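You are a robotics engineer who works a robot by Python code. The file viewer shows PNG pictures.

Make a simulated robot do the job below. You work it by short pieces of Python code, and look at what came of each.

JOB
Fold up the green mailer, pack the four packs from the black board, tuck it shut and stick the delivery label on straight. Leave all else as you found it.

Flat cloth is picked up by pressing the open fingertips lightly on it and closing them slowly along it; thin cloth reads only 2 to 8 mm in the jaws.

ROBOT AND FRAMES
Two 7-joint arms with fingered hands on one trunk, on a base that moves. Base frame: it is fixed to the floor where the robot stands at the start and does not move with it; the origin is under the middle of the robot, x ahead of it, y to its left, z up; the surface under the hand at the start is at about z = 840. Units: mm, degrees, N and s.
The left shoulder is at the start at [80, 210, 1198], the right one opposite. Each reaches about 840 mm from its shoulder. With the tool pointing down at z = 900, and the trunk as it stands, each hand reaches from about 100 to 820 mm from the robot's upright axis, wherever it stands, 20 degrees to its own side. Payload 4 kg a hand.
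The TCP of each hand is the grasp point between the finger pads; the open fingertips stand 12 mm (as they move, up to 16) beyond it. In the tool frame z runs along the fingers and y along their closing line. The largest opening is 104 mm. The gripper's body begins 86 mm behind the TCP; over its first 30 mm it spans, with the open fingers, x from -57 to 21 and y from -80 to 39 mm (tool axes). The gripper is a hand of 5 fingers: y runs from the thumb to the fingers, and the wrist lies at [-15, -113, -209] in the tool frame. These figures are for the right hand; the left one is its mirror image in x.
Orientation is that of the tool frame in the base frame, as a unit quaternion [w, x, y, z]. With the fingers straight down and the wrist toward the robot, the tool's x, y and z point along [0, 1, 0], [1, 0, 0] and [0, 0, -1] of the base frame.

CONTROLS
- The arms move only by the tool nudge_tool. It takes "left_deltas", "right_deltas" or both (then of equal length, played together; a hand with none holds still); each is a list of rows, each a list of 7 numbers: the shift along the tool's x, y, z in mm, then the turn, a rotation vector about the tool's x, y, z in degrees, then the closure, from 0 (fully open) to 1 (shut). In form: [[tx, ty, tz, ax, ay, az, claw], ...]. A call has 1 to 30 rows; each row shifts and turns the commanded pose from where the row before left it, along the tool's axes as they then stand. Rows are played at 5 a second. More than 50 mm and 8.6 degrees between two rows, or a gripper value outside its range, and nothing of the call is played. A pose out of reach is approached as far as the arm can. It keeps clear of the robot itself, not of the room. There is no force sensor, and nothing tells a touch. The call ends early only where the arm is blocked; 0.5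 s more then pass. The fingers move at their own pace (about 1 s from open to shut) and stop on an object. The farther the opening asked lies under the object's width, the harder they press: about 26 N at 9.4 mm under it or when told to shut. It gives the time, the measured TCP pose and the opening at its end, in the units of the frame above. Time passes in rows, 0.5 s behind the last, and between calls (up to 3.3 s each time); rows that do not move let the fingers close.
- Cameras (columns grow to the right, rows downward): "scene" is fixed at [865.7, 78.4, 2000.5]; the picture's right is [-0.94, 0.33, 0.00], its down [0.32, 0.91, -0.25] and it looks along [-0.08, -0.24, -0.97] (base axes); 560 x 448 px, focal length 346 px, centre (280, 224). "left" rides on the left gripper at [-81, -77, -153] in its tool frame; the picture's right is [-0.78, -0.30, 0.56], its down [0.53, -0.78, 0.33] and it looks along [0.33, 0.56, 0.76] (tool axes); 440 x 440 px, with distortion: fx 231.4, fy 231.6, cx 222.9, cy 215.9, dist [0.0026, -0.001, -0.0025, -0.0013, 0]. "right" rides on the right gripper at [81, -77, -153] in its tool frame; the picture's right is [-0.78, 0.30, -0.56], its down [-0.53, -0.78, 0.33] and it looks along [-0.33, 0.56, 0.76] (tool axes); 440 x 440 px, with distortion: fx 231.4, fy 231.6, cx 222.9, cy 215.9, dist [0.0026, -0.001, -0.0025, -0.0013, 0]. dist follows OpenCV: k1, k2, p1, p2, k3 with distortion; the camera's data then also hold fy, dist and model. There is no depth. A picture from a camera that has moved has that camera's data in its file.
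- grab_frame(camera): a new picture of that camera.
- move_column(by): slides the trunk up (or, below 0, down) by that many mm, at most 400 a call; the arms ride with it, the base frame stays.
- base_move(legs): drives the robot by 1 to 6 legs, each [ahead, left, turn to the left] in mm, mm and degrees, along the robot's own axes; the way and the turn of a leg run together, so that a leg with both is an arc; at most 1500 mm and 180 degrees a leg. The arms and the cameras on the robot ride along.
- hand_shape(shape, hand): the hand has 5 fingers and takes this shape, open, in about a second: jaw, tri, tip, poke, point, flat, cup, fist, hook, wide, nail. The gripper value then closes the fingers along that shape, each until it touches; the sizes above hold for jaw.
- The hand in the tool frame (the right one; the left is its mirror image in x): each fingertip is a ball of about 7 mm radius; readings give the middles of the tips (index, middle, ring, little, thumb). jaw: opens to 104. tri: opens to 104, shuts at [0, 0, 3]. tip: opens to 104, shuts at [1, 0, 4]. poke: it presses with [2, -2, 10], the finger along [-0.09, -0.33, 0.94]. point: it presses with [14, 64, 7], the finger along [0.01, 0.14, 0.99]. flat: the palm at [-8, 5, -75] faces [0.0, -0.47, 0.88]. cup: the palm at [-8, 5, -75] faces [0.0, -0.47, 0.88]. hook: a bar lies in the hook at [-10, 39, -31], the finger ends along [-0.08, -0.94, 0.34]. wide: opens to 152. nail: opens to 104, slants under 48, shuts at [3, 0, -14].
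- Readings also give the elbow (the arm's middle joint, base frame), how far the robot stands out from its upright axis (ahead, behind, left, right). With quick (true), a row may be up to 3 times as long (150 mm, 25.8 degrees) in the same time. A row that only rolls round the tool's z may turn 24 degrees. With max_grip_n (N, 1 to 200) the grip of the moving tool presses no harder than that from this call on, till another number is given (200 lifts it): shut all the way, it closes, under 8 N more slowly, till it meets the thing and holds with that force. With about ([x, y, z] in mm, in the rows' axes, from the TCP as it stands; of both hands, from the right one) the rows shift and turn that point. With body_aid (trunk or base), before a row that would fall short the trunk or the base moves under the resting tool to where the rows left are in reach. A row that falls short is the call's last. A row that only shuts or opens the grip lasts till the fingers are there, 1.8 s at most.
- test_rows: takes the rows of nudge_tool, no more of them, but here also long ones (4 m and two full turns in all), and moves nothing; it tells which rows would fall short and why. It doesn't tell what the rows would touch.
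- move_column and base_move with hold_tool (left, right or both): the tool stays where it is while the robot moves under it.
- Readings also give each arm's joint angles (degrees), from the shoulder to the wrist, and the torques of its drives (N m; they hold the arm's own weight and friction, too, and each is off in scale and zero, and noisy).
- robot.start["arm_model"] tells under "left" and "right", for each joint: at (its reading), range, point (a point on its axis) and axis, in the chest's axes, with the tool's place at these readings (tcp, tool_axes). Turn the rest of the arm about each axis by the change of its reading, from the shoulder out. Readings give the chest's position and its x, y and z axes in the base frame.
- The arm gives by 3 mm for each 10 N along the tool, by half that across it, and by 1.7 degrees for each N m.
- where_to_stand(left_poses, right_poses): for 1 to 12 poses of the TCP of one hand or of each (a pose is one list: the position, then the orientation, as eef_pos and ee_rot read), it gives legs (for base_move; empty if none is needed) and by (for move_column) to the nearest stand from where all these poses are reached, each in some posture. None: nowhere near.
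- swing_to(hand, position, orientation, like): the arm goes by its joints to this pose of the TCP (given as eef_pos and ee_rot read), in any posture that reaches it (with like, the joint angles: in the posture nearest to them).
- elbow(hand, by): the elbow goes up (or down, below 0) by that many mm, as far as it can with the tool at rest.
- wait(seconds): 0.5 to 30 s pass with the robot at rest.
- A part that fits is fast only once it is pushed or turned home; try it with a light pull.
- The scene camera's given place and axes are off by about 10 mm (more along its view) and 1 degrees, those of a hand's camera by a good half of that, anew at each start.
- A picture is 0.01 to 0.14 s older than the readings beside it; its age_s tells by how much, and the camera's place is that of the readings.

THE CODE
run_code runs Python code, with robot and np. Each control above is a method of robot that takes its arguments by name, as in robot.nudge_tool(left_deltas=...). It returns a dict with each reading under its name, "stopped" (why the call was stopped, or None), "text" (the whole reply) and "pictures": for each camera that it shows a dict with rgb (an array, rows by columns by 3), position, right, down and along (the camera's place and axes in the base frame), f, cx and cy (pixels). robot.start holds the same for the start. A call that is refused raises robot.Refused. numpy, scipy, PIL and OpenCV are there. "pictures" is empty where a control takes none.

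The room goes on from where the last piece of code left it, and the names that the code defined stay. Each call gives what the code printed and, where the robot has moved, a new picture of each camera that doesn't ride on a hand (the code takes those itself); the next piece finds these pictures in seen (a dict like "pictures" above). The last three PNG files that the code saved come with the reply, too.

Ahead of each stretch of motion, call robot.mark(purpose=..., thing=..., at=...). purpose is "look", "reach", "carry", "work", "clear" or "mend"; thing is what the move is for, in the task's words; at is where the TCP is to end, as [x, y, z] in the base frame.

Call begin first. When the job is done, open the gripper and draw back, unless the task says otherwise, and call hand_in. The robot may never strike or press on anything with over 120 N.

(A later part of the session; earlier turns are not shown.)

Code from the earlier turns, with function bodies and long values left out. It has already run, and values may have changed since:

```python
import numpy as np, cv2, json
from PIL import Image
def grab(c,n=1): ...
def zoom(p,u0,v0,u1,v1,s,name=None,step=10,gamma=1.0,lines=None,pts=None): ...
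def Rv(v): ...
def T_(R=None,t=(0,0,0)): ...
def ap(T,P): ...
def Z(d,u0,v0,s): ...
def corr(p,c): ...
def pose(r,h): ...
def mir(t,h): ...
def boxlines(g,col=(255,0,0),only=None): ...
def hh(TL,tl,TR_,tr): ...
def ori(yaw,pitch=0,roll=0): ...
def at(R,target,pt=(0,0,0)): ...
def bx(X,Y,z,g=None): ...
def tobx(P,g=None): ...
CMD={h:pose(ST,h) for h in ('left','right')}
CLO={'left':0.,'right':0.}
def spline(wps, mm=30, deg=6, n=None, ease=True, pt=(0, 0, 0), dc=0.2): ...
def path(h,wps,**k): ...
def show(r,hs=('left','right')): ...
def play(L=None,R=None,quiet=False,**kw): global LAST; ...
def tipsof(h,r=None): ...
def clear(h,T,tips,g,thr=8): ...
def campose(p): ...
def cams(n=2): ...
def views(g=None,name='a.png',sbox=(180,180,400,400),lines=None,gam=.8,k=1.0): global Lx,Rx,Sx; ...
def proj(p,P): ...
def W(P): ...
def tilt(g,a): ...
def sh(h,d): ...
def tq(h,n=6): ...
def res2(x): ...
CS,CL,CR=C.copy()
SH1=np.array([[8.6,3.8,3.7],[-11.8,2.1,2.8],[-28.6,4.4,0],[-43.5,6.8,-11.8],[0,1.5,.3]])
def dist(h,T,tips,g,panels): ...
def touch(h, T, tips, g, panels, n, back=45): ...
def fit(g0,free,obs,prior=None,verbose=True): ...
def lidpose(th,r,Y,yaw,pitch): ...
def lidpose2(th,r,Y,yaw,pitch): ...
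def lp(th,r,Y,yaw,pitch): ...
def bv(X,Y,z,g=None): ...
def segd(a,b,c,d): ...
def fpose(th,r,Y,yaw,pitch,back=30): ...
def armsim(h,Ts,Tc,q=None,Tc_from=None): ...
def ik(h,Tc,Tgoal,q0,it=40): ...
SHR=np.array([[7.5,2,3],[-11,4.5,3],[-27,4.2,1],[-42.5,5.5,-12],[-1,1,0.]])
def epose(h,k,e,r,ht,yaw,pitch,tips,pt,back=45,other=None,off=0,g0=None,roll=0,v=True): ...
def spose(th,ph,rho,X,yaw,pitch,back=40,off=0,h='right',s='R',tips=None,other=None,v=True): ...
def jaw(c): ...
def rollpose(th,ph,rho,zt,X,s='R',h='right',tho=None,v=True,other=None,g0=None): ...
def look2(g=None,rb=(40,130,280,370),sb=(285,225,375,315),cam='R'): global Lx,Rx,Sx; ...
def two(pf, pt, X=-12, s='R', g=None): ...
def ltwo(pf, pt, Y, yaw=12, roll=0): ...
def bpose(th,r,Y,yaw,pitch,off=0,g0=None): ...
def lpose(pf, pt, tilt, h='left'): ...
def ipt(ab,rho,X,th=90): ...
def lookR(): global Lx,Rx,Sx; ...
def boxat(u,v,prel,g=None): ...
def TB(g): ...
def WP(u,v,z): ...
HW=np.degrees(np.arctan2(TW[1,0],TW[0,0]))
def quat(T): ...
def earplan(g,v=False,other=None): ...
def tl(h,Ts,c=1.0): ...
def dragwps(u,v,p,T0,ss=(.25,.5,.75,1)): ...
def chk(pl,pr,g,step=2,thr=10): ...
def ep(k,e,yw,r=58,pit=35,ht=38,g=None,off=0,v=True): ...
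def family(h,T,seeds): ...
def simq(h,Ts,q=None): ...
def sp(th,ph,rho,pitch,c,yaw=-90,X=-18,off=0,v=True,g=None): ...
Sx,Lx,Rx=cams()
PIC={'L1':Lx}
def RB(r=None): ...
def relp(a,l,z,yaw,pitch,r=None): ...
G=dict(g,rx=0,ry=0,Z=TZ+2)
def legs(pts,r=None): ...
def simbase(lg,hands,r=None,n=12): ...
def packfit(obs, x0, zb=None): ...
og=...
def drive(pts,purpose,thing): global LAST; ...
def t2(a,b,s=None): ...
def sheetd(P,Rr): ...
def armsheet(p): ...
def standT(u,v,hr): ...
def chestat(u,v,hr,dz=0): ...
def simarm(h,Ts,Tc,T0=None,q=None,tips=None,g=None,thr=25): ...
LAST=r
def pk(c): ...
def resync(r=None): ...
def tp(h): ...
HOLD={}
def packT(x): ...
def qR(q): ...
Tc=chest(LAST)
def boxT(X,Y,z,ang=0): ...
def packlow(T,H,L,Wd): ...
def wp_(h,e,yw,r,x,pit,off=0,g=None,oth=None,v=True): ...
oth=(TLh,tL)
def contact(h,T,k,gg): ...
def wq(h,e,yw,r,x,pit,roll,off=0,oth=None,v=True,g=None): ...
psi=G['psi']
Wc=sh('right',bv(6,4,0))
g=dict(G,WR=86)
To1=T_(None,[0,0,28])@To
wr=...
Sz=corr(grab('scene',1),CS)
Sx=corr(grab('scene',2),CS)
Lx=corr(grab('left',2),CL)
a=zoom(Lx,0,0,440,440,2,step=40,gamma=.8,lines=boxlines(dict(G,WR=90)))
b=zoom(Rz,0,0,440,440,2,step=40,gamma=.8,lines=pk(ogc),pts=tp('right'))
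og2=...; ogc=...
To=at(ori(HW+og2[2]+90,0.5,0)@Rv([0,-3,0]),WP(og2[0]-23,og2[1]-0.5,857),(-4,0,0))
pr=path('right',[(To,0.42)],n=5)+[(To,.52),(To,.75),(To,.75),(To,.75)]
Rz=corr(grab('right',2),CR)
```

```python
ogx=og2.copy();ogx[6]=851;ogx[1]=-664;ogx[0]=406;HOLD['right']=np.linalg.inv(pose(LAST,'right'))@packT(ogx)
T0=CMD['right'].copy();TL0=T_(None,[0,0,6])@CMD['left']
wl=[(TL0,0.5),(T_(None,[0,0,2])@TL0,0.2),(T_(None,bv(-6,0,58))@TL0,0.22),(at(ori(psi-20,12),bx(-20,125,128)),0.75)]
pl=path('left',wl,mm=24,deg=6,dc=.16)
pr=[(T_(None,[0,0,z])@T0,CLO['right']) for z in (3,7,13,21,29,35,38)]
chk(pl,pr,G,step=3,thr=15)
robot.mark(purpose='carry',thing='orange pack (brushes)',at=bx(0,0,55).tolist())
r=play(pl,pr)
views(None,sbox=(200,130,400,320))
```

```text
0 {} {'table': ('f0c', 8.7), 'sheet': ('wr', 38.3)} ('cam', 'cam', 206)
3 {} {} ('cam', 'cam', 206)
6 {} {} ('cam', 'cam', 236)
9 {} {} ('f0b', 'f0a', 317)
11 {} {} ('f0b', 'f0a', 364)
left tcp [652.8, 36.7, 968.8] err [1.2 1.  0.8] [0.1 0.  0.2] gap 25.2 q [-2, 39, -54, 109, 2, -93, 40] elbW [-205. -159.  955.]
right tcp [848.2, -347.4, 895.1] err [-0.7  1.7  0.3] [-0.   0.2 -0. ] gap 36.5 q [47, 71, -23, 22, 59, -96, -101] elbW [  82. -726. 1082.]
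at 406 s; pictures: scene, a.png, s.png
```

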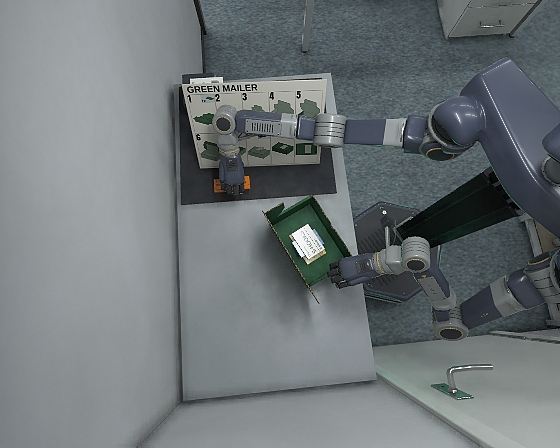

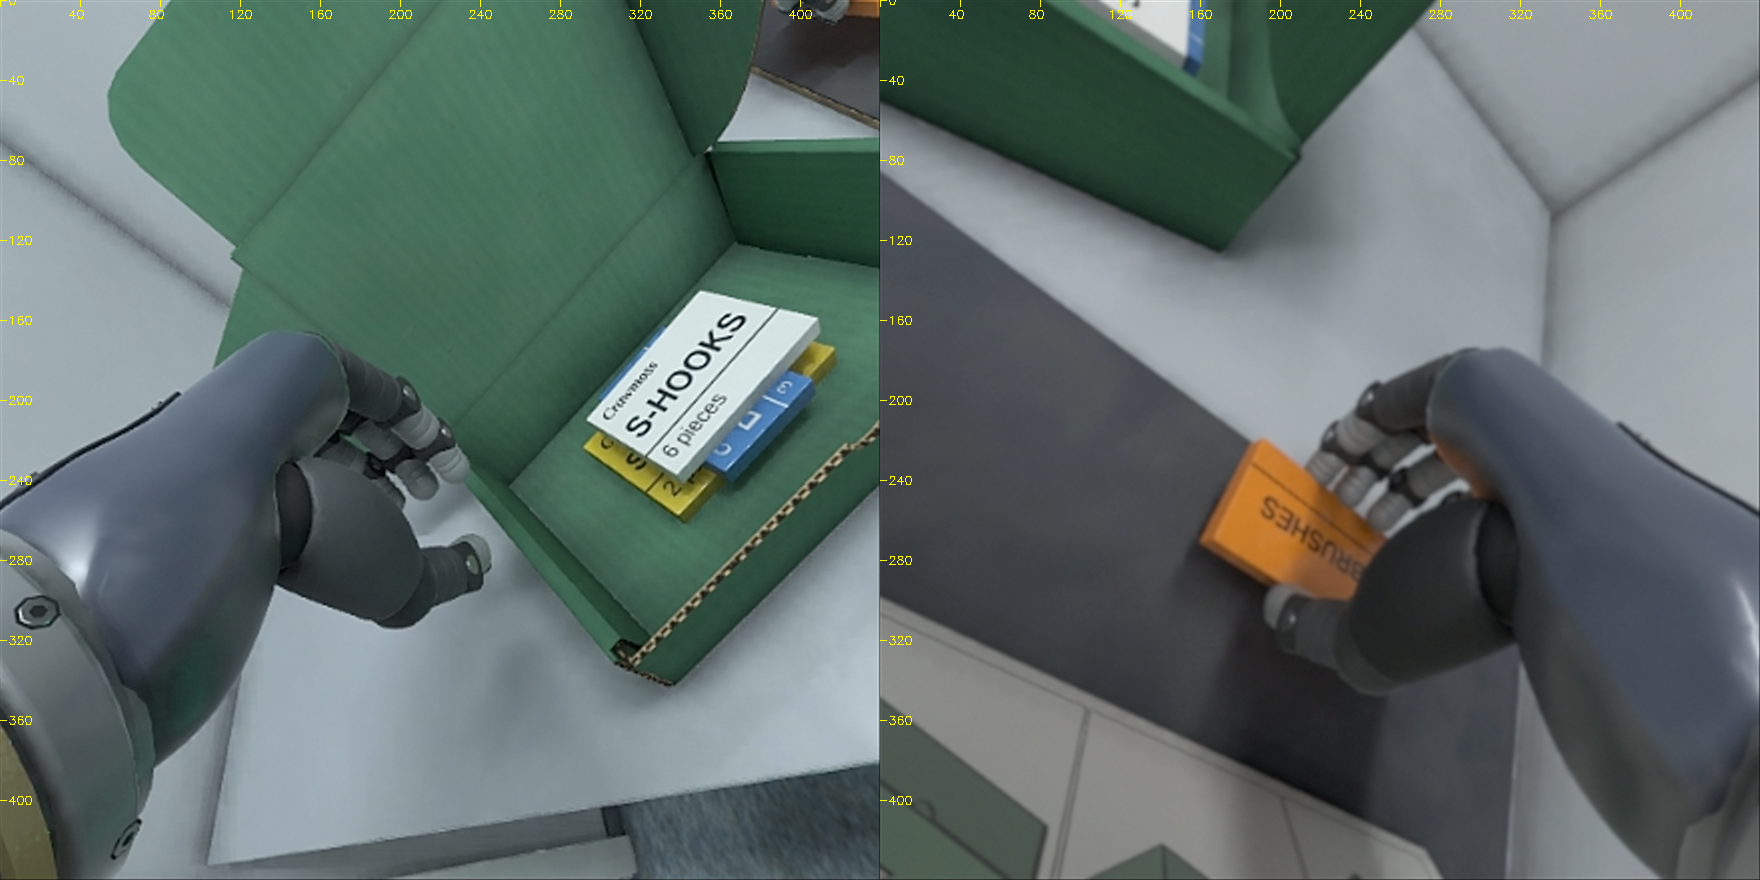

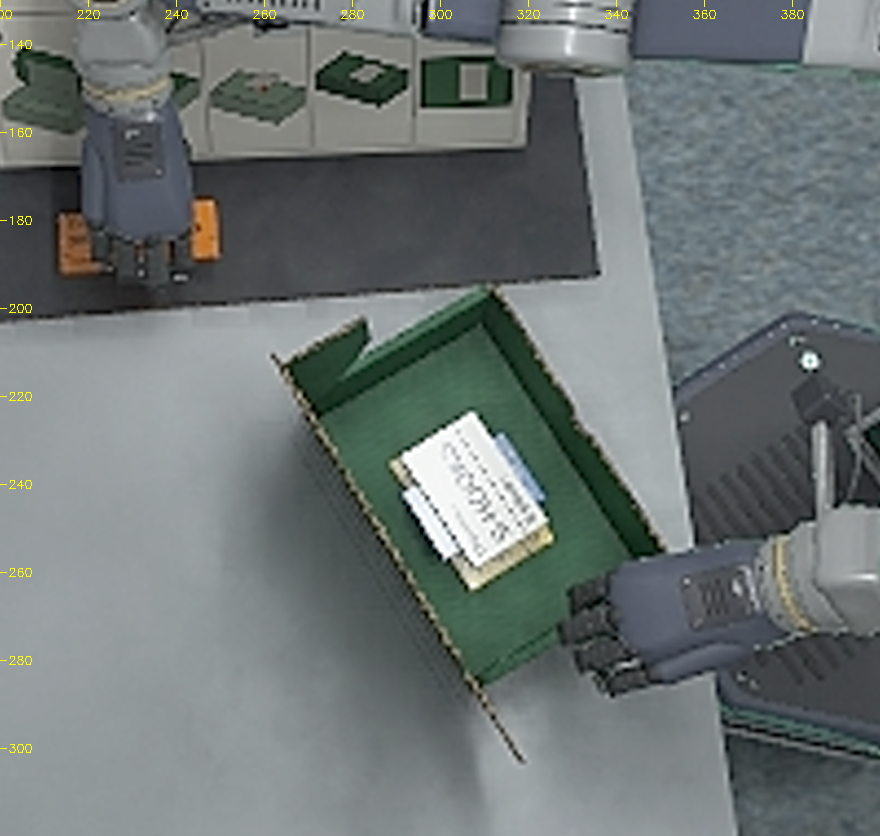

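```python
print(LAST['right_fingertips'])
Rz=corr(grab('right',3),CR)
F=pose(LAST,'right')@HOLD['right']
def boxl(F,L,Wd,H): return [(ap(F,np.array([[a*L/2,b*Wd/2,z] for a,b in ((1,1),(1,-1),(-1,-1),(-1,1),(1,1))])),c) for z,c in ((H,(255,0,0)),(0,(0,0,255)))]
zoom(Rz,130,180,310,360,5,'a.png',gamma=.8,lines=boxl(F,123,46,9),pts=tp('right'))
zoom(Lx,360,0,440,60,10,'b.png',gamma=.7,lines=boxl(F,123,46,9))
zoom(Sx,205,165,260,205,14,'s.png',gamma=.8,lines=boxl(F,123,46,9))
```

```text
[[4.9, 26.9, 3.9], [-11.2, 26.3, 5.6], [-28.6, 22.1, 0.3], [-42.2, 22.9, -12.1], [0.3, -27.7, 2.7]]
at 406 s; pictures: a.png, b.png, s.png
```

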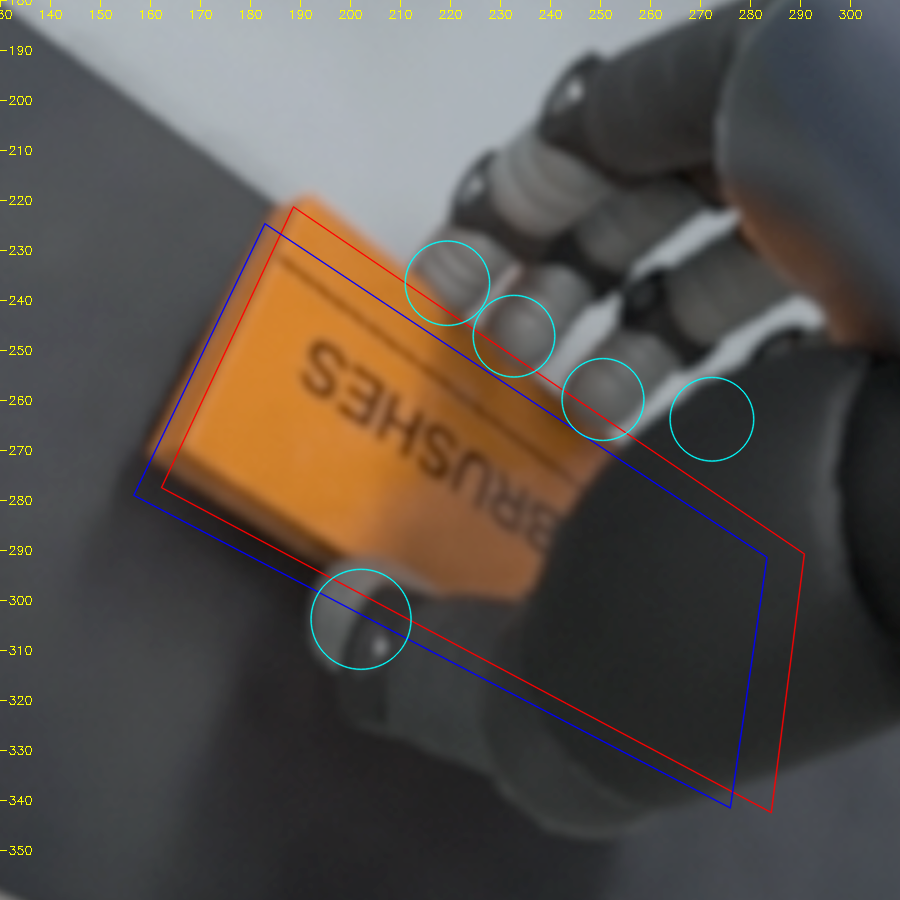

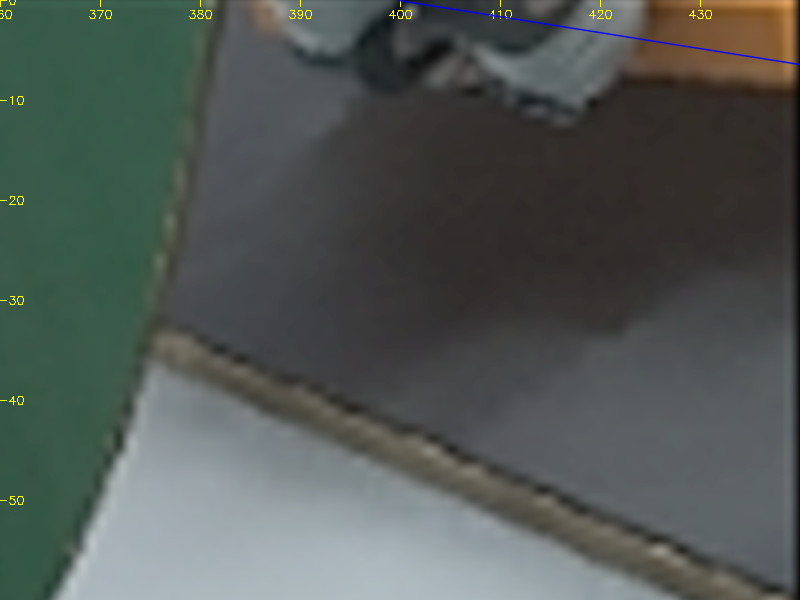

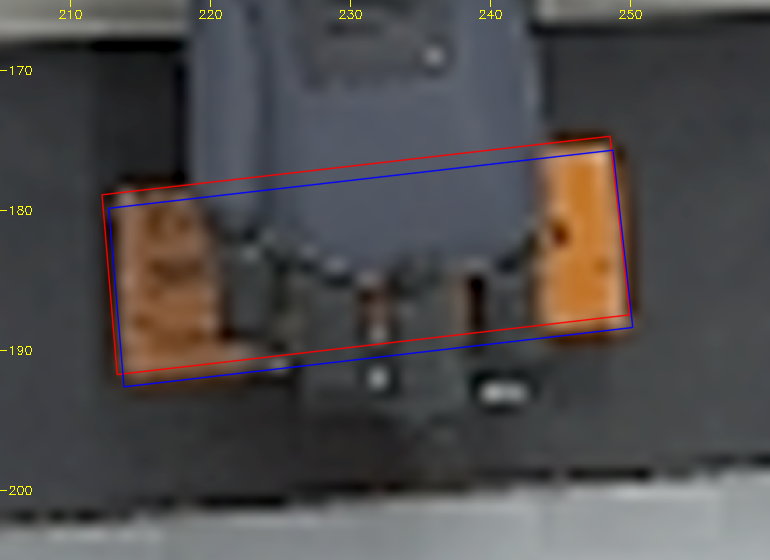

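```python
Tp=at(ori(psi,1),bx(2,26,53))
wr=[at(ori(HW+80,1),WP(364,-652,925)),at(ori(HW+56,3),WP(300,-645,950)),at(ori(HW+36,3),WP(185,-610,958)),at(ori(psi+3,2),bx(-42,-55,116)),at(ori(psi,1),bx(-8,20,104)),T_(None,[0,0,14])@Tp,Tp]
pr=path('right',wr,mm=18,deg=4.5)
simarm('right',wr,Tc,tips=jaw(.6));print(len(pr),[packlow(T,HOLD['right'],123,47) for T,c in pr[::2]]);print([clear('right',T,jaw(.6),G,16) for T,c in pr[::2]])
for y0,p0_,r0 in [(56,36,17),(48,26,22),(42,24,26)]:
    print('----',y0,p0_,r0)
    WL0=wq('left',0,y0,56,62,p0_,r0,off=14)
    WLp=[wq('left',*a) for a in ((2,y0,56,62,p0_,r0),(25,y0+4,56,62,p0_+2,r0-6),(50,y0+8,56,62,p0_+4,r0-13))]
    wl=[at(ori(psi-y0+12,p0_-6,-r0*.6),bx(50,222,135)),at(ori(psi-y0+2,p0_,-r0),bx(106,198,136)),WL0]
    print(armsim('left',wl+WLp,Tc),armsim('left',wl+WLp,Tc,q=ik('left',Tc,CMD['left'],[-15,20,-10,109,-10,-90,20],100)[0]))
q,e,p=ik('left',Tc,CMD['left'],[-15,20,-10,109,-10,-90,20],100);print(q.round(),W(p[3]).round())
```

```text
r [49, 66, -23, 38, 59, -98, -82] e 0 elb [  70. -733. 1056.] arm-sheet 44 {}
     r [58, 47, -21, 79, 53, -99, -49] e 0 elb [  -0. -736.  977.] arm-sheet 24 {}
     r [61, 26, -23, 117, 39, -105, -24] e 0 elb [ -84. -694.  918.] arm-sheet 33 {}
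     r [47, 21, -34, 127, 19, -104, 0] e 0 elb [ -91. -666.  911.] arm-sheet 109 {}
     r [33, 26, -43, 120, 9, -102, 19] e 0 elb [ -58. -650.  920.] arm-sheet 120 {}
     r [34, 20, -45, 116, 4, -93, 17] e 0 elb [ -87. -649.  910.] arm-sheet 132 {}
     r [35, 17, -45, 115, 3, -90, 16] e 0 elb [-101. -649.  906.] arm-sheet 154 {}
30 [(130, 'BR'), (116, 'R'), (104, 'BR'), (92, 'R'), (80, 'R'), (63, 'R'), (46, 'R'), (34, 'Rg'), (33, 'Rg'), (30, 'Rg'), (33, 'Rg'), (22, 'Rg'), (35, 'Ri'), (46, 'Ri'), (49, 'Li')]
[{}, {}, {}, {}, {}, {}, {}, {}, {}, {}, {}, {}, {}, {}, {}]
---- 56 36 17
WL 0 f0c -1.2 contact [ 56. -62. -10.] [113. 167. 135.] {'WL': ('tb', 13.5)} 
WL 2 f0c -1.1 contact [ 56. -62. -10.] [ 97. 167. 137.] {'WL': ('f0c', 0.1)} 
WL 25 f0c -1.0 contact [ 56. -62. -10.] [ 75. 166. 139.] {'WL': ('f0c', 0.0)} 
WL 50 f0b -2.8 contact [ 56. -84. -11.] [ 54. 156. 141.] {'WL': ('f0b', 0.0)} 
({'e': 0, 'lim': 31, 'hand': 0, 'wall': 49, 'elbz': 9999, 'j': 4}, [25, 32, -44, 90, 78, -55, -46], array([-283., -124.,  936.])) ({'e': 0, 'lim': 31, 'hand': 29, 'wall': 133, 'elbz': 9999, 'j': 6}, [-4, 26, -3, 90, 65, -69, -52], array([-259., -205.,  919.]))
---- 48 26 22
WL 0 f0c -1.0 contact [ 56. -62. -10.] [113. 167. 135.] {'WL': ('tb', 12.4)} 
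WL 2 f0c -1.2 contact [ 56. -62. -10.] [ 97. 167. 137.] {'WL': ('f0c', 0.2)} 
WL 25 f0c -1.0 contact [ 56. -62. -10.] [ 75. 166. 139.] {'WL': ('f0c', 0.0)} 
WL 50 f0b -1.8 contact [ 52. -83. -11.] [ 53. 155. 141.] {'WL': ('f0b', 0.0)} 
({'e': 0, 'lim': 29, 'hand': 0, 'wall': 48, 'elbz': 9999, 'j': 6}, [21, 35, -43, 94, 61, -60, -23], array([-266., -121.,  944.])) ({'e': 0, 'lim': 28, 'hand': 40, 'wall': 132, 'elbz': 9999, 'j': 6}, [-7, 29, -4, 94, 50, -73, -33], array([-244., -205.,  925.]))
---- 42 24 26
WL 0 f0c -1.0 contact [ 56. -62. -10.] [113. 167. 135.] {'WL': ('tb', 11.5)} 
WL 2 f0c -1.0 contact [ 56. -62. -10.] [ 97. 167. 137.] {'WL': ('f0c', 0.0)} 
WL 25 f0c -1.0 contact [ 56. -62. -10.] [ 75. 166. 139.] {'WL': ('f0c', 0.0)} 
WL 50 f0c -1.0 contact [ 56. -62. -10.] [ 53. 155. 141.] {'WL': ('f0c', 0.0)} 
({'e': 0, 'lim': 28, 'hand': 5, 'wall': 52, 'elbz': 9999, 'j': 6}, [20, 34, -43, 96, 55, -60, -13], array([-267., -125.,  941.])) ({'e': 0, 'lim': 27, 'hand': 44, 'wall': 136, 'elbz': 9999, 'j': 6}, [-8, 28, -4, 96, 45, -72, -24], array([-248., -209.,  923.]))
[-27.  28. -19. 109. -11. -91.  22.] [-238. -244.  924.]
at 406 s; pictures: none, as the robot has not moved
```

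```python
WL0=wq('left',0,46,56,62,25,24,off=14)
wl=[(at(ori(psi-34,19,-14),bx(50,222,135)),1.0),(at(ori(psi-44,25,-24),bx(106,198,136)),1.0),(WL0,1.0)]
wr=[at(ori(HW+80,1),WP(364,-648,930)),at(ori(HW+54,2),WP(300,-628,972)),at(ori(HW+36,2),WP(185,-600,970)),at(ori(psi+3,2),bx(-42,-55,120)),at(ori(psi,1),bx(-8,20,104)),T_(None,[0,0,14])@Tp,Tp]
robot.mark(purpose='reach',thing='mailer lid: left wing',at=WL0[:3,3].tolist())
r=robot.elbow(hand='left',by=-38);LAST=r;show(r)
pr=path('right',wr,mm=18,deg=4.5);pl=path('left',wl,mm=20,deg=5)
simarm('right',wr[:3],Tc,tips=jaw(.6));a=armsim('left',[w[0] for w in wl],Tc);print(a)
m=min(hh(pl[min(i,len(pl)-1)][0],SHR,pr[i][0],jaw(.6))[2] for i in range(len(pr)));print(m,[clear('left',T,SHR,G,12) for T,c in pl])
if a[0]['hand']>25 and m>35:
    robot.mark(purpose='carry',thing='orange pack (brushes)',at=Tp[:3,3].tolist())
    r=play(pl,pr)
    print(tobx(ap(pose(LAST,'right'),np.array(LAST['right_fingertips']))).round(1))
    views(G,sbox=(230,160,430,350))
```

```text
WL 0 f0c -1.0 contact [ 56. -62. -10.] [113. 167. 135.] {'WL': ('tb', 12.3)} 
left tcp [651.7, 36.0, 968.5] err [0.1 0.3 0.5] [0.2 0.1 0.1] gap 25.8 q [-28, 28, -19, 109, -11, -91, 22] elbW [-239. -246.  923.]
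right tcp [847.8, -347.9, 895.4] err [-1.1  1.2  0.6] [ 0.1  0.2 -0. ] gap 36.6 q [47, 71, -23, 22, 59, -96, -101] elbW [  82. -726. 1082.]
     r [49, 66, -22, 39, 59, -98, -81] e 0 elb [  71. -732. 1057.] arm-sheet 45 {}
     r [56, 49, -21, 81, 52, -100, -43] e 0 elb [  10. -733.  984.] arm-sheet 30 {}
     r [59, 29, -23, 118, 39, -107, -20] e 0 elb [ -69. -699.  925.] arm-sheet 41 {}
({'e': 0, 'lim': 28, 'hand': 42, 'wall': 134, 'elbz': 9999, 'j': 6}, [-6, 38, -1, 78, 49, -72, -22], array([-206., -190.,  948.]))
126 [{}, {}, {}, {}, {}, {}, {}, {}, {}, {}, {}, {}]
left tcp [777.0, 112.6, 974.1] err [1.7 1.1 0.5] [ 0.2  0.1 -0. ] gap 0.2 q [-6, 38, 0, 78, 49, -73, -22] elbW [-206. -193.  951.]
right tcp [693.3, -56.9, 894.9] err [ 0.3 -0.1  1.9] [-0.  -0.1  0.1] gap 36.3 q [34, 16, -45, 116, 3, -91, 15] elbW [-100. -647.  909.]
[[ 29.   32.   51.3]
 [ 26.7  16.2  51.9]
 [ 23.7  -2.4  55.1]
 [ 25.  -16.3  67.4]
 [-25.5  26.7  51.3]]
at 415 s; pictures: scene, a.png, s.png
```

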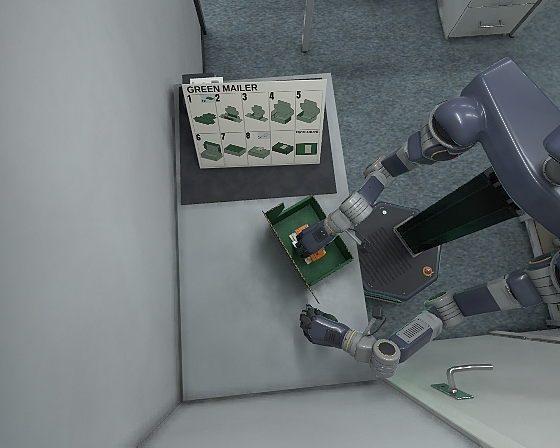

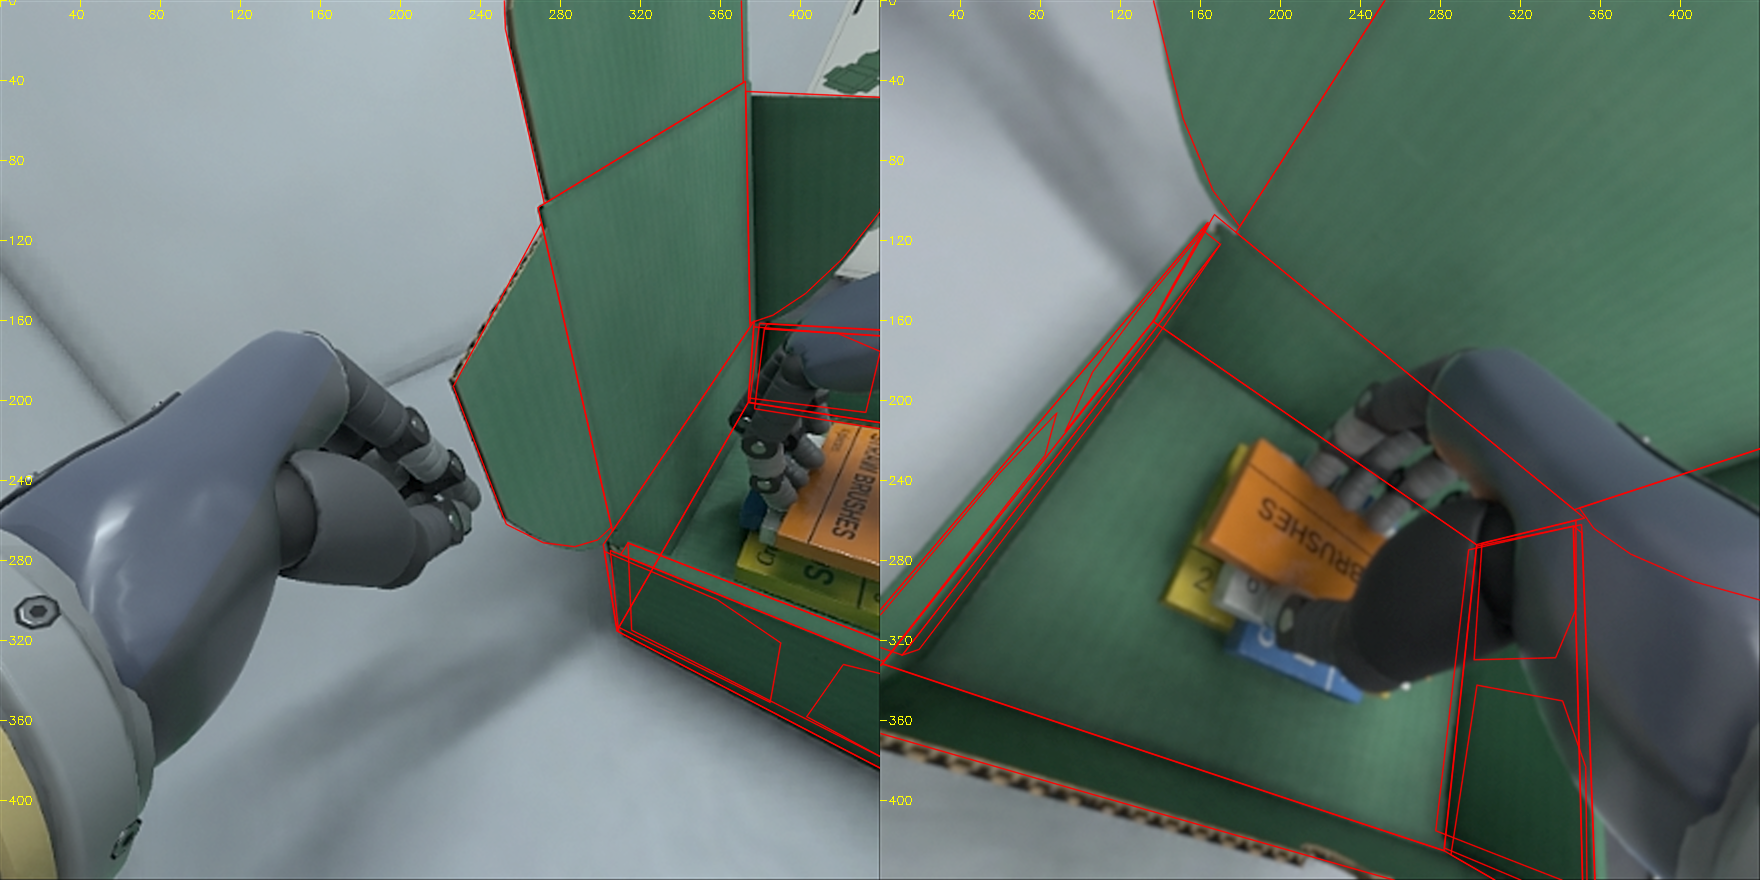

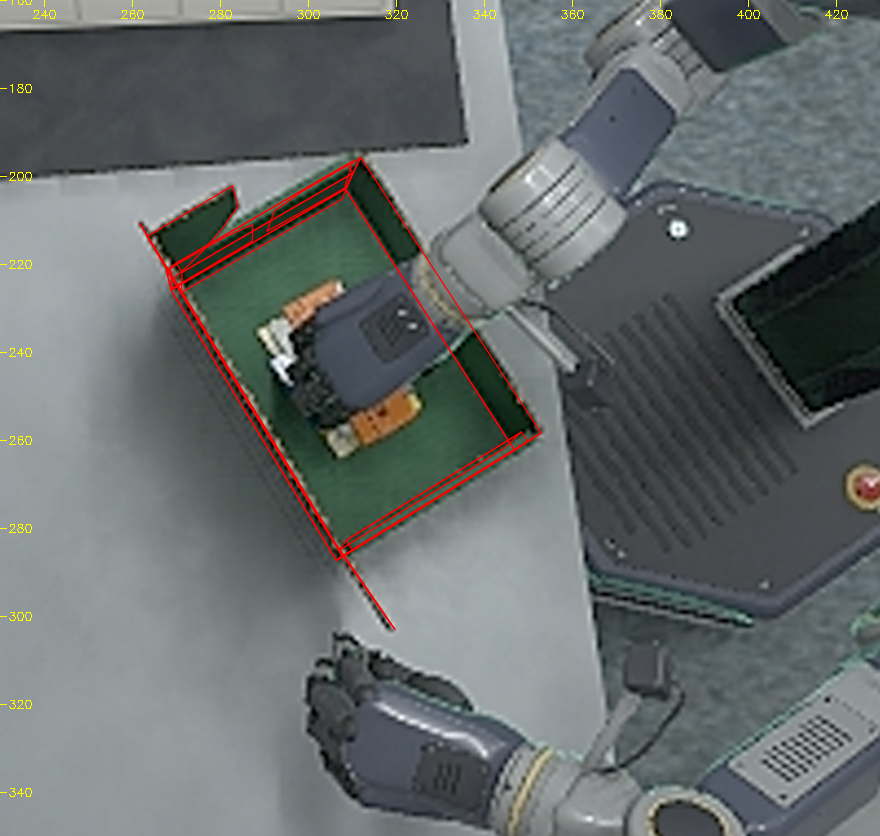

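```python
T0=CMD['right'].copy()
TRh=at(ori(psi+12,8),bx(0,-14,53+10.5-9))
wr=[(T0,0.55),(T_(None,[0,0,2])@T0,0.42),(T_(None,bv(0,-5,19))@T0,0.45),(T_(None,[0,0,19])@TRh,1.0),(T_(None,[0,0,14])@TRh,1.0),(TRh,1.0)]
pr=path('right',wr,mm=14,deg=6,dc=.17);print(len(pr),[ (round(tobx(T[:3,3])[2]),round(c,2)) for T,c in pr])
oth=(T_(None,[0,0,9])@TRh,SH1)
gA=dict(G,lid=G['lid']+4);gB=dict(G,lid=G['lid']-1)
WLp=[wq('left',*a,oth=oth,g=g_) for a,g_ in (((2,46,56,62,25,24),G),((25,50,56,62,27,18),G),((50,55,56,62,30,11),dict(G,lid=G['lid']+2)),((80,58,56,62,34,6),gA),((108,56,57,62,39,3),gA),((132,53,65,56,44,2),G),((150,48,72,52,47,0),gB),((163,44,76,50,48,0),gB))]
print(armsim('left',WLp,Tc));print(tl('left',WLp))
```

```text
10 [(53, 0.68), (53, 0.55), (56, 0.42), (71, 0.44), (73, 0.57), (73, 0.72), (73, 0.88), (72, 1.0), (60, 1.0), (54, 1.0)]
WL 2 f0c -1.2 contact [ 56. -62. -10.] [ 97. 167. 137.] {'WL': ('f0c', 0.2)} ('f0c', 'f0a', 172)
WL 25 f0c -1.0 contact [ 56. -62. -10.] [ 75. 166. 139.] {'WL': ('f0c', 0.0)} ('f0c', 'palm', 162)
WL 50 f0c -1.0 contact [ 56. -62. -10.] [ 51. 155. 140.] {'WL': ('f0c', 0.0)} ('f0b', 'palm', 143)
WL 80 f0b -3.5 contact [ 53. -83. -11.] [ 32. 133. 140.] {'WL': ('f0b', 0.0)} ('f0b', 'palm', 117)
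WL 108 f0b -3.2 contact [ 56. -84. -11.] [ 27. 105. 140.] {'WL': ('f0b', 0.0)} ('f0b', 'palm', 90)
WL 132 f1c -4.3 contact [ 47. -59. -10.] [ 32.  77. 137.] {'WL': ('f1c', 0.0)} ('f0c', 'palm', 64)
WL 150 f2c -11.3 contact [ 39. -58. -10.] [ 36.  59. 134.] {'WL': ('f2c', 0.0)} ('f0b', 'palm', 48)
WL 163 f2c -16.2 contact [ 45. -56. -10.] [ 43.  46. 131.] {'lid': ('f3c', 12.6), 'WL': ('f2c', 0.0)} ('cam', 'cam', 37)
({'e': 0, 'lim': 41, 'hand': 55, 'wall': 142, 'elbz': 9999, 'j': 6}, [-25, 15, -10, 95, 24, -27, -20], array([-303., -244.,  903.]))
every row is in reach
left fingertips at the last pose, as now bent (base frame): [[733.0, -29.0, 973.0], [741.0, -14.0, 972.0], [748.0, 1.0, 975.0], [750.0, 18.0, 984.0], [732.0, -20.0, 969.0]]
at 415 s; pictures: scene
```

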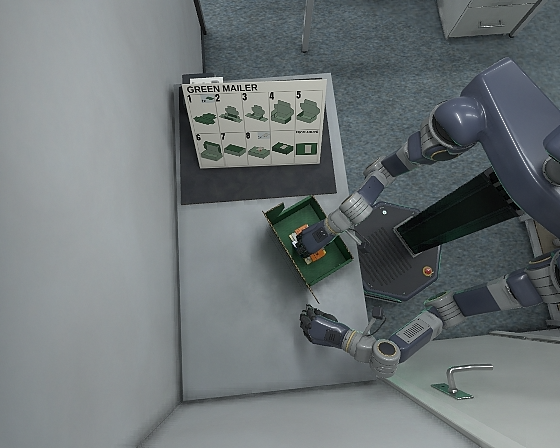

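```python
import inspect
for T,c in pr: print(tobx(T[:3,3]).round(1),round(c,2))
print(CLO, tobx(CMD['left'][:3,3]).round(1), tobx(CMD['right'][:3,3]).round(1))
for T in WLp:
    T=T[0] if isinstance(T,tuple) else T
    print(tobx(T[:3,3]).round(1), tobx(ap(T,mir(SHR,'left')[0])).round(1))
print(type(WLp[0]))
views(G,sbox=(230,160,400,320))
```

```text
[ 2. 26. 53.] 0.68
[ 2. 26. 53.] 0.55
[ 2.  25.9 56.1] 0.42
[ 2.  22.2 70.7] 0.44
[ 1.7 14.6 72.6] 0.57
[ 1.   1.6 73.2] 0.72
[  0.2 -10.2  73.4] 0.88
[  0.  -14.   71.6] 1.0
[  0.  -14.   60.2] 1.0
[  0.  -14.   54.5] 1.0
{'left': 1.0, 'right': 0.75} [116.4 174.4 133.6] [ 2. 26. 53.]
[100.7 174.8 135.2] [ 97.3 167.3 136.6]
[ 78.5 173.3 138.3] [ 74.6 165.9 139. ]
[ 55.  161.7 140.3] [ 50.6 154.6 140.2]
[ 36.5 139.8 140.2] [ 31.9 132.9 139.6]
[ 31.2 112.  140.4] [ 26.9 104.9 139.8]
[ 35.5  84.7 138. ] [ 31.6  77.3 137.4]
[ 39.   66.4 134.5] [ 35.8  58.7 133.9]
[ 45.4  53.5 131.6] [ 42.8  45.6 131. ]
<class 'numpy.ndarray'>
at 415 s; pictures: a.png, s.png
```

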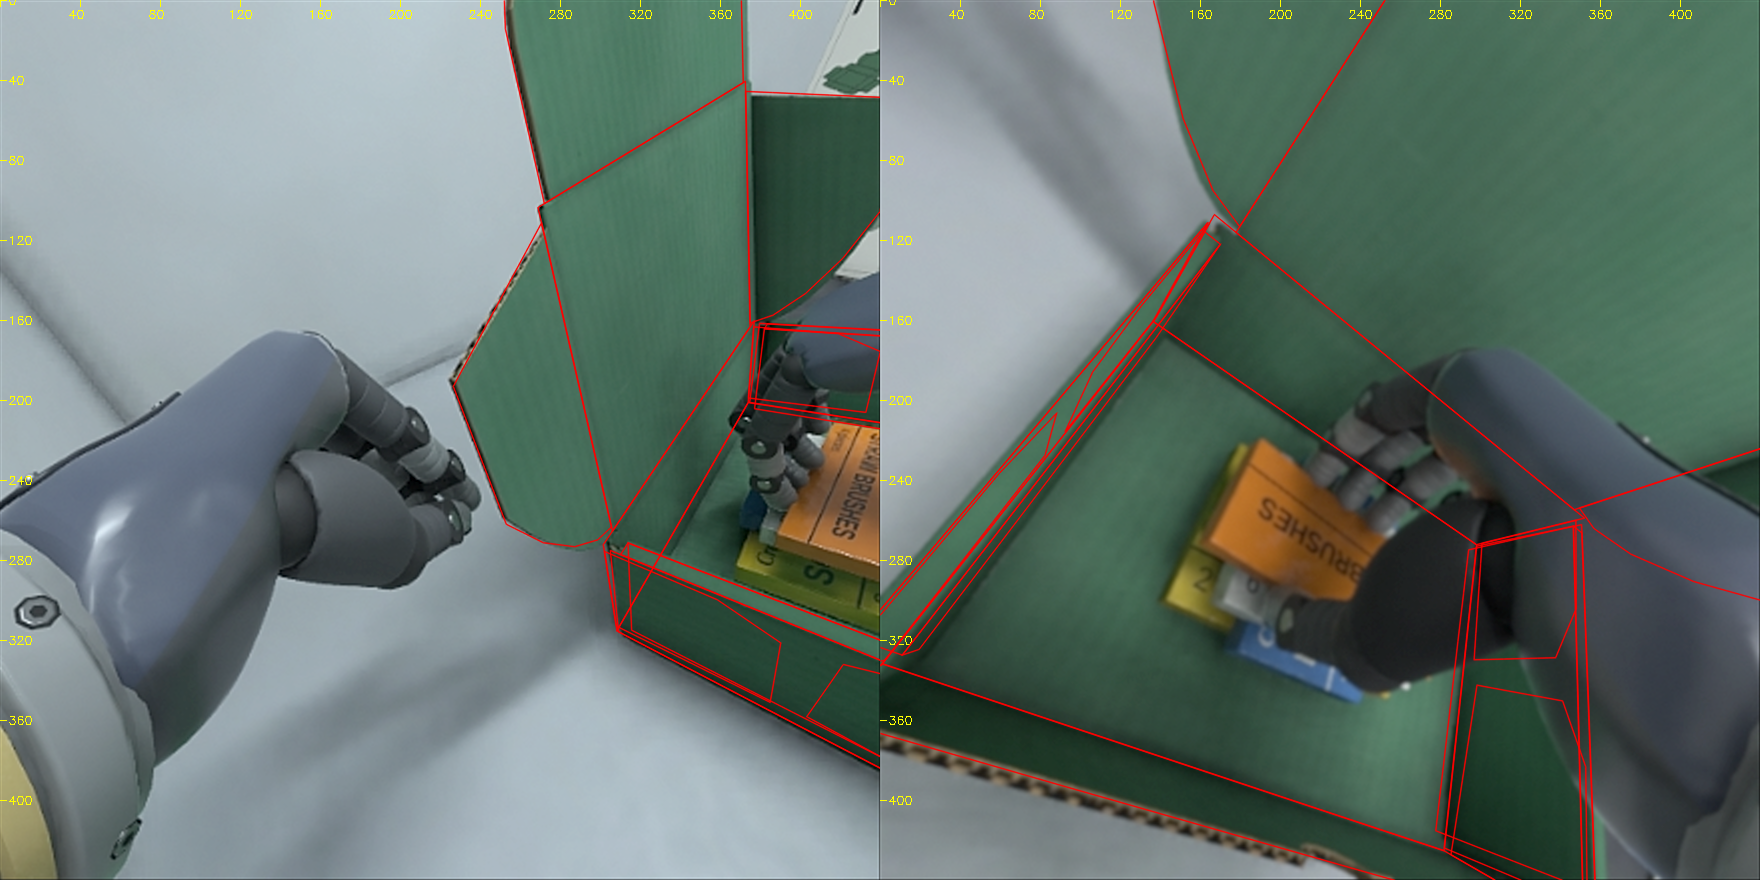

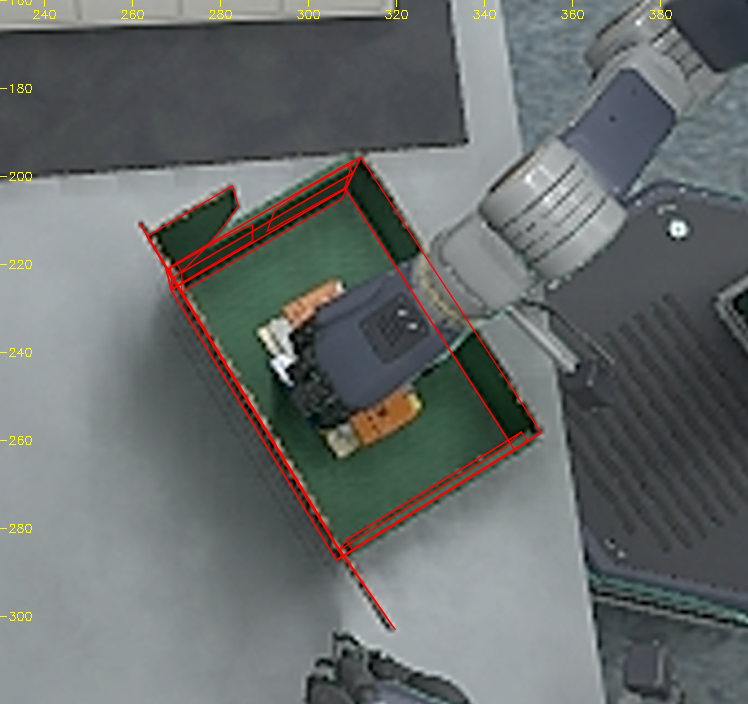

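```python
robot.mark(purpose='work',thing='green mailer (steady it on the packs)',at=pr[-1][0][:3,3].tolist())
play(None,pr)
robot.mark(purpose='work',thing='left lid wing of the green mailer',at=WLp[-1][:3,3].tolist())
play(path('left',WLp[:5],mm=14,deg=4))
g=dict(G);g['WL']=108
views(g,sbox=(230,160,400,320))
```

```text
right tcp [696.2, -96.2, 905.2] err [-2.9  0.2 10.7] [-0.2 -0.1 -0.1] gap 18.9 q [46, 10, -39, 120, 18, -83, -11] elbW [-140. -653.  902.]
left tcp [705.1, 36.5, 981.7] err [0.7 3.2 1.3] [-0.   0.1  0. ] gap 0.2 q [-13, 19, -6, 100, 48, -57, -37] elbW [-286. -229.  907.]
at 424 s; pictures: scene, a.png, s.png
```

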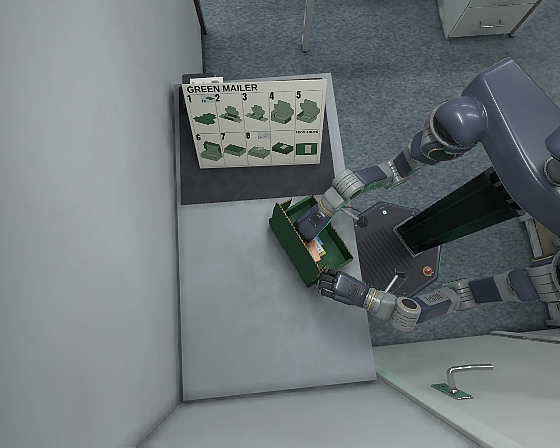

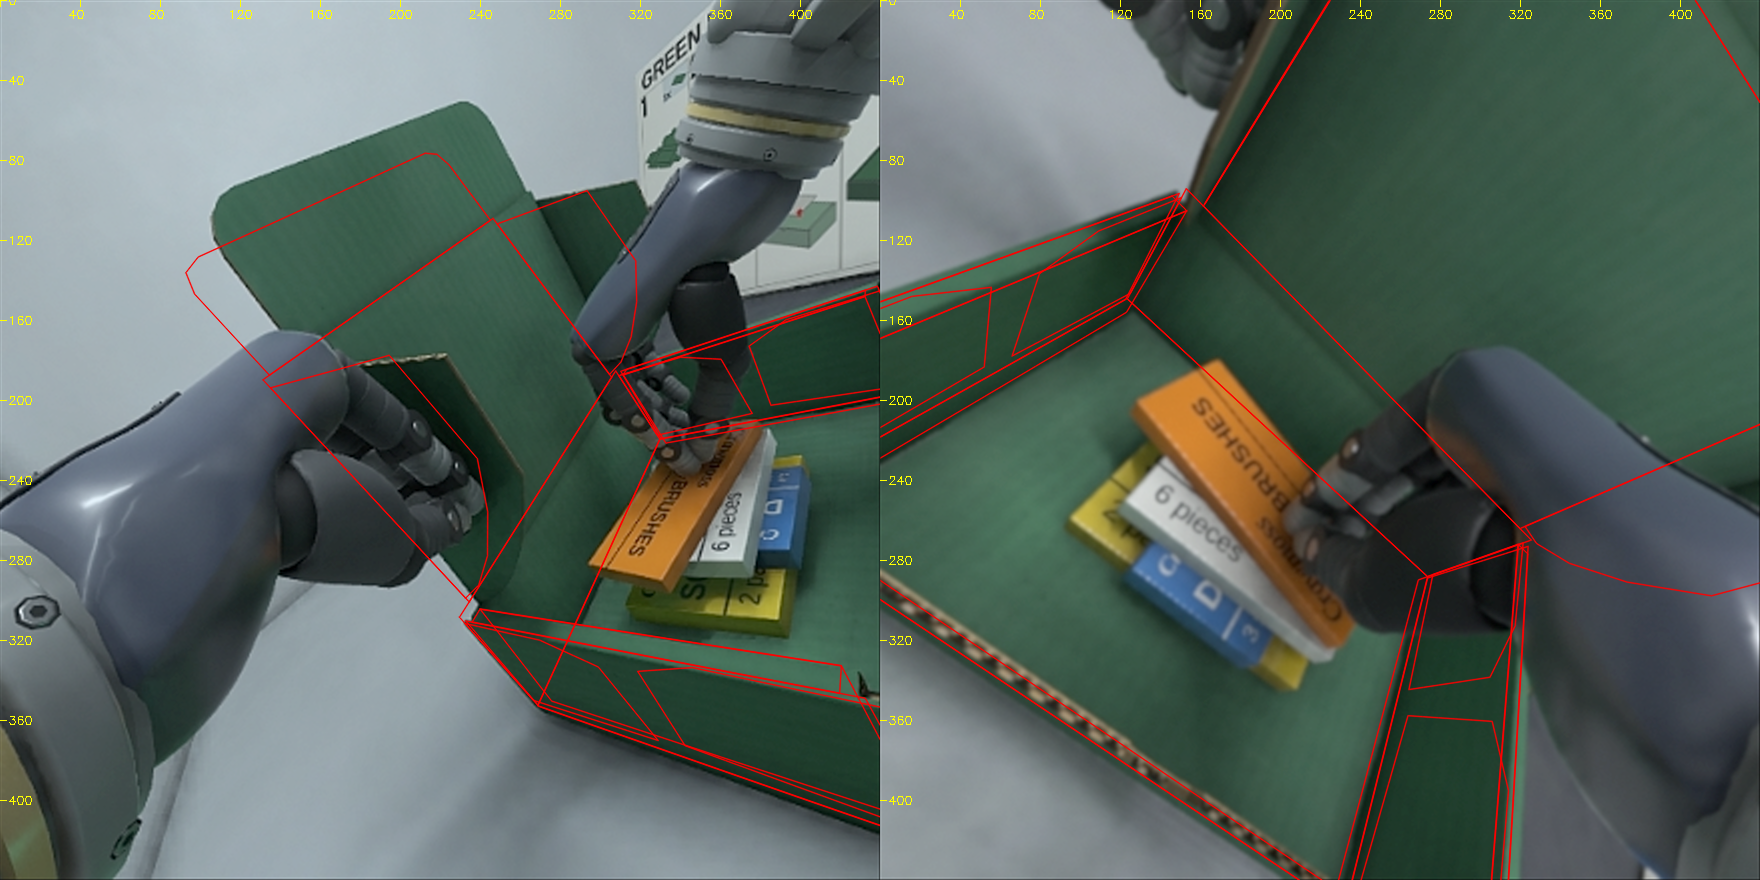

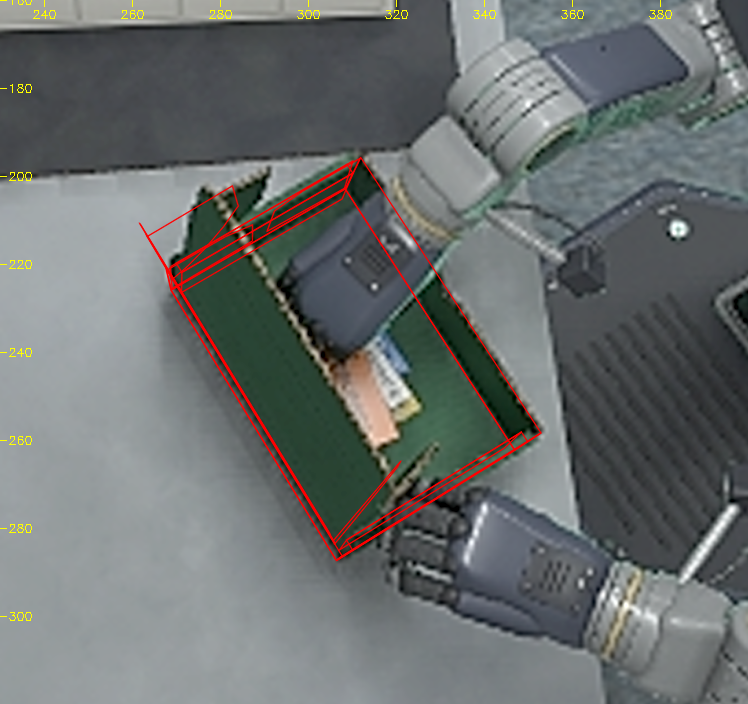

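```python
show(LAST)
print(tobx(ap(pose(LAST,'right'),np.array(LAST['right_fingertips']))).round(1))
print(LAST['right_fingertips'])
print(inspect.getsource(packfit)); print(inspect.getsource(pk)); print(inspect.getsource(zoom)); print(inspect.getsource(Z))
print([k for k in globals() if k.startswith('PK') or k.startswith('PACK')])
zoom(Rx,80,160,280,360,4.5,'b.png',step=20,gamma=.8,pts=tp('right'))
zoom(Lx,270,160,440,330,5,'c.png',step=20,gamma=.8,pts=tp('right'))
```

```text
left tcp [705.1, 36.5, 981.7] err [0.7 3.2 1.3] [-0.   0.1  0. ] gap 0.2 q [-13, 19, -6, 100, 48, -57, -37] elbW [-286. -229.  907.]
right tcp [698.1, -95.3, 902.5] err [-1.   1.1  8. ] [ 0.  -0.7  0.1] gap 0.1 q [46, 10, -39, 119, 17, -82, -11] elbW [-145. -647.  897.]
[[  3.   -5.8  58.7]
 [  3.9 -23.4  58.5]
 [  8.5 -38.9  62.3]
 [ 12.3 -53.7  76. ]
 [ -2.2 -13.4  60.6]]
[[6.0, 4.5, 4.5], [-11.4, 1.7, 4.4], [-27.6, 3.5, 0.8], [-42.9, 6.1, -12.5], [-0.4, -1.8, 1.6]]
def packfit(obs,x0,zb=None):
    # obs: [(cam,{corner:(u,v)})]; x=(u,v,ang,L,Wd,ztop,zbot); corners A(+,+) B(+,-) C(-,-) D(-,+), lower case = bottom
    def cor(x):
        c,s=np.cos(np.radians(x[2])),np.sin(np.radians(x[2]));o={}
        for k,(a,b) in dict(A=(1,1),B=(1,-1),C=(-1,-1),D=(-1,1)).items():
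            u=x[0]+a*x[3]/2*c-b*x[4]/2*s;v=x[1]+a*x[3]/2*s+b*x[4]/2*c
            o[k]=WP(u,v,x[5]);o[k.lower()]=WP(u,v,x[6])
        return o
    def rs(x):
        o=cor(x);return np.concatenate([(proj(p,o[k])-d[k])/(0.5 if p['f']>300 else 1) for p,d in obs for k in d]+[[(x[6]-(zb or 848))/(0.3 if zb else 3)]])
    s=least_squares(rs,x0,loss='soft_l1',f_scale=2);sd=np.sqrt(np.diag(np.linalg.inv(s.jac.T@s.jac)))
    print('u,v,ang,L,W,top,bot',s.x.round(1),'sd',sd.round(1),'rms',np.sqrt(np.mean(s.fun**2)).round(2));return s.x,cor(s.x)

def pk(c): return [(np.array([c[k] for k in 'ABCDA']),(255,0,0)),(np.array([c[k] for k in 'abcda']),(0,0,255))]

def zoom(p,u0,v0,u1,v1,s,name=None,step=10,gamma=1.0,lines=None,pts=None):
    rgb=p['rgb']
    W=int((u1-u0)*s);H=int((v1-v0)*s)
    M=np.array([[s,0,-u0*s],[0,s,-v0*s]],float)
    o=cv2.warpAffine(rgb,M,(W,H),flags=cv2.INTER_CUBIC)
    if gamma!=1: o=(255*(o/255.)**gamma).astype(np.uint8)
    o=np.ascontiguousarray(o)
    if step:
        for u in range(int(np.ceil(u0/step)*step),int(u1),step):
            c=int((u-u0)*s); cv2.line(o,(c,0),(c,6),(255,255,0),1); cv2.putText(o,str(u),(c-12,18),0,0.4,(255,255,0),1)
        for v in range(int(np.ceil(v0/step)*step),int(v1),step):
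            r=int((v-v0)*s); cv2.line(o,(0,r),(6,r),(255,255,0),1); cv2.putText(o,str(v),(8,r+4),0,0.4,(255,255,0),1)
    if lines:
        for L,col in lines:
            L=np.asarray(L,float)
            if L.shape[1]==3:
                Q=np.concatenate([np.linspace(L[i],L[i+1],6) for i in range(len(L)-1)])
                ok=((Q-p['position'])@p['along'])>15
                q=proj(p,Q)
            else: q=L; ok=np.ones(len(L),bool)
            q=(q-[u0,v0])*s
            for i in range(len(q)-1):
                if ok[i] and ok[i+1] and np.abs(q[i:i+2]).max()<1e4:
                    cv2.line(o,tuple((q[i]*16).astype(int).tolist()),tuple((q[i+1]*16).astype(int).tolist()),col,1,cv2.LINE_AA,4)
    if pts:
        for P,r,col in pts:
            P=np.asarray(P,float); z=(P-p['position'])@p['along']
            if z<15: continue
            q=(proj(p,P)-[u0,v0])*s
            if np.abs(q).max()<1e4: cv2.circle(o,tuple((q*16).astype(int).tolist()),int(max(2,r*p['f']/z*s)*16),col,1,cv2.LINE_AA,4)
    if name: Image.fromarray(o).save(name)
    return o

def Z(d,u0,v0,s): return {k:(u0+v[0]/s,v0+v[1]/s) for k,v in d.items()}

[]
at 424 s; pictures: b.png, c.png
```

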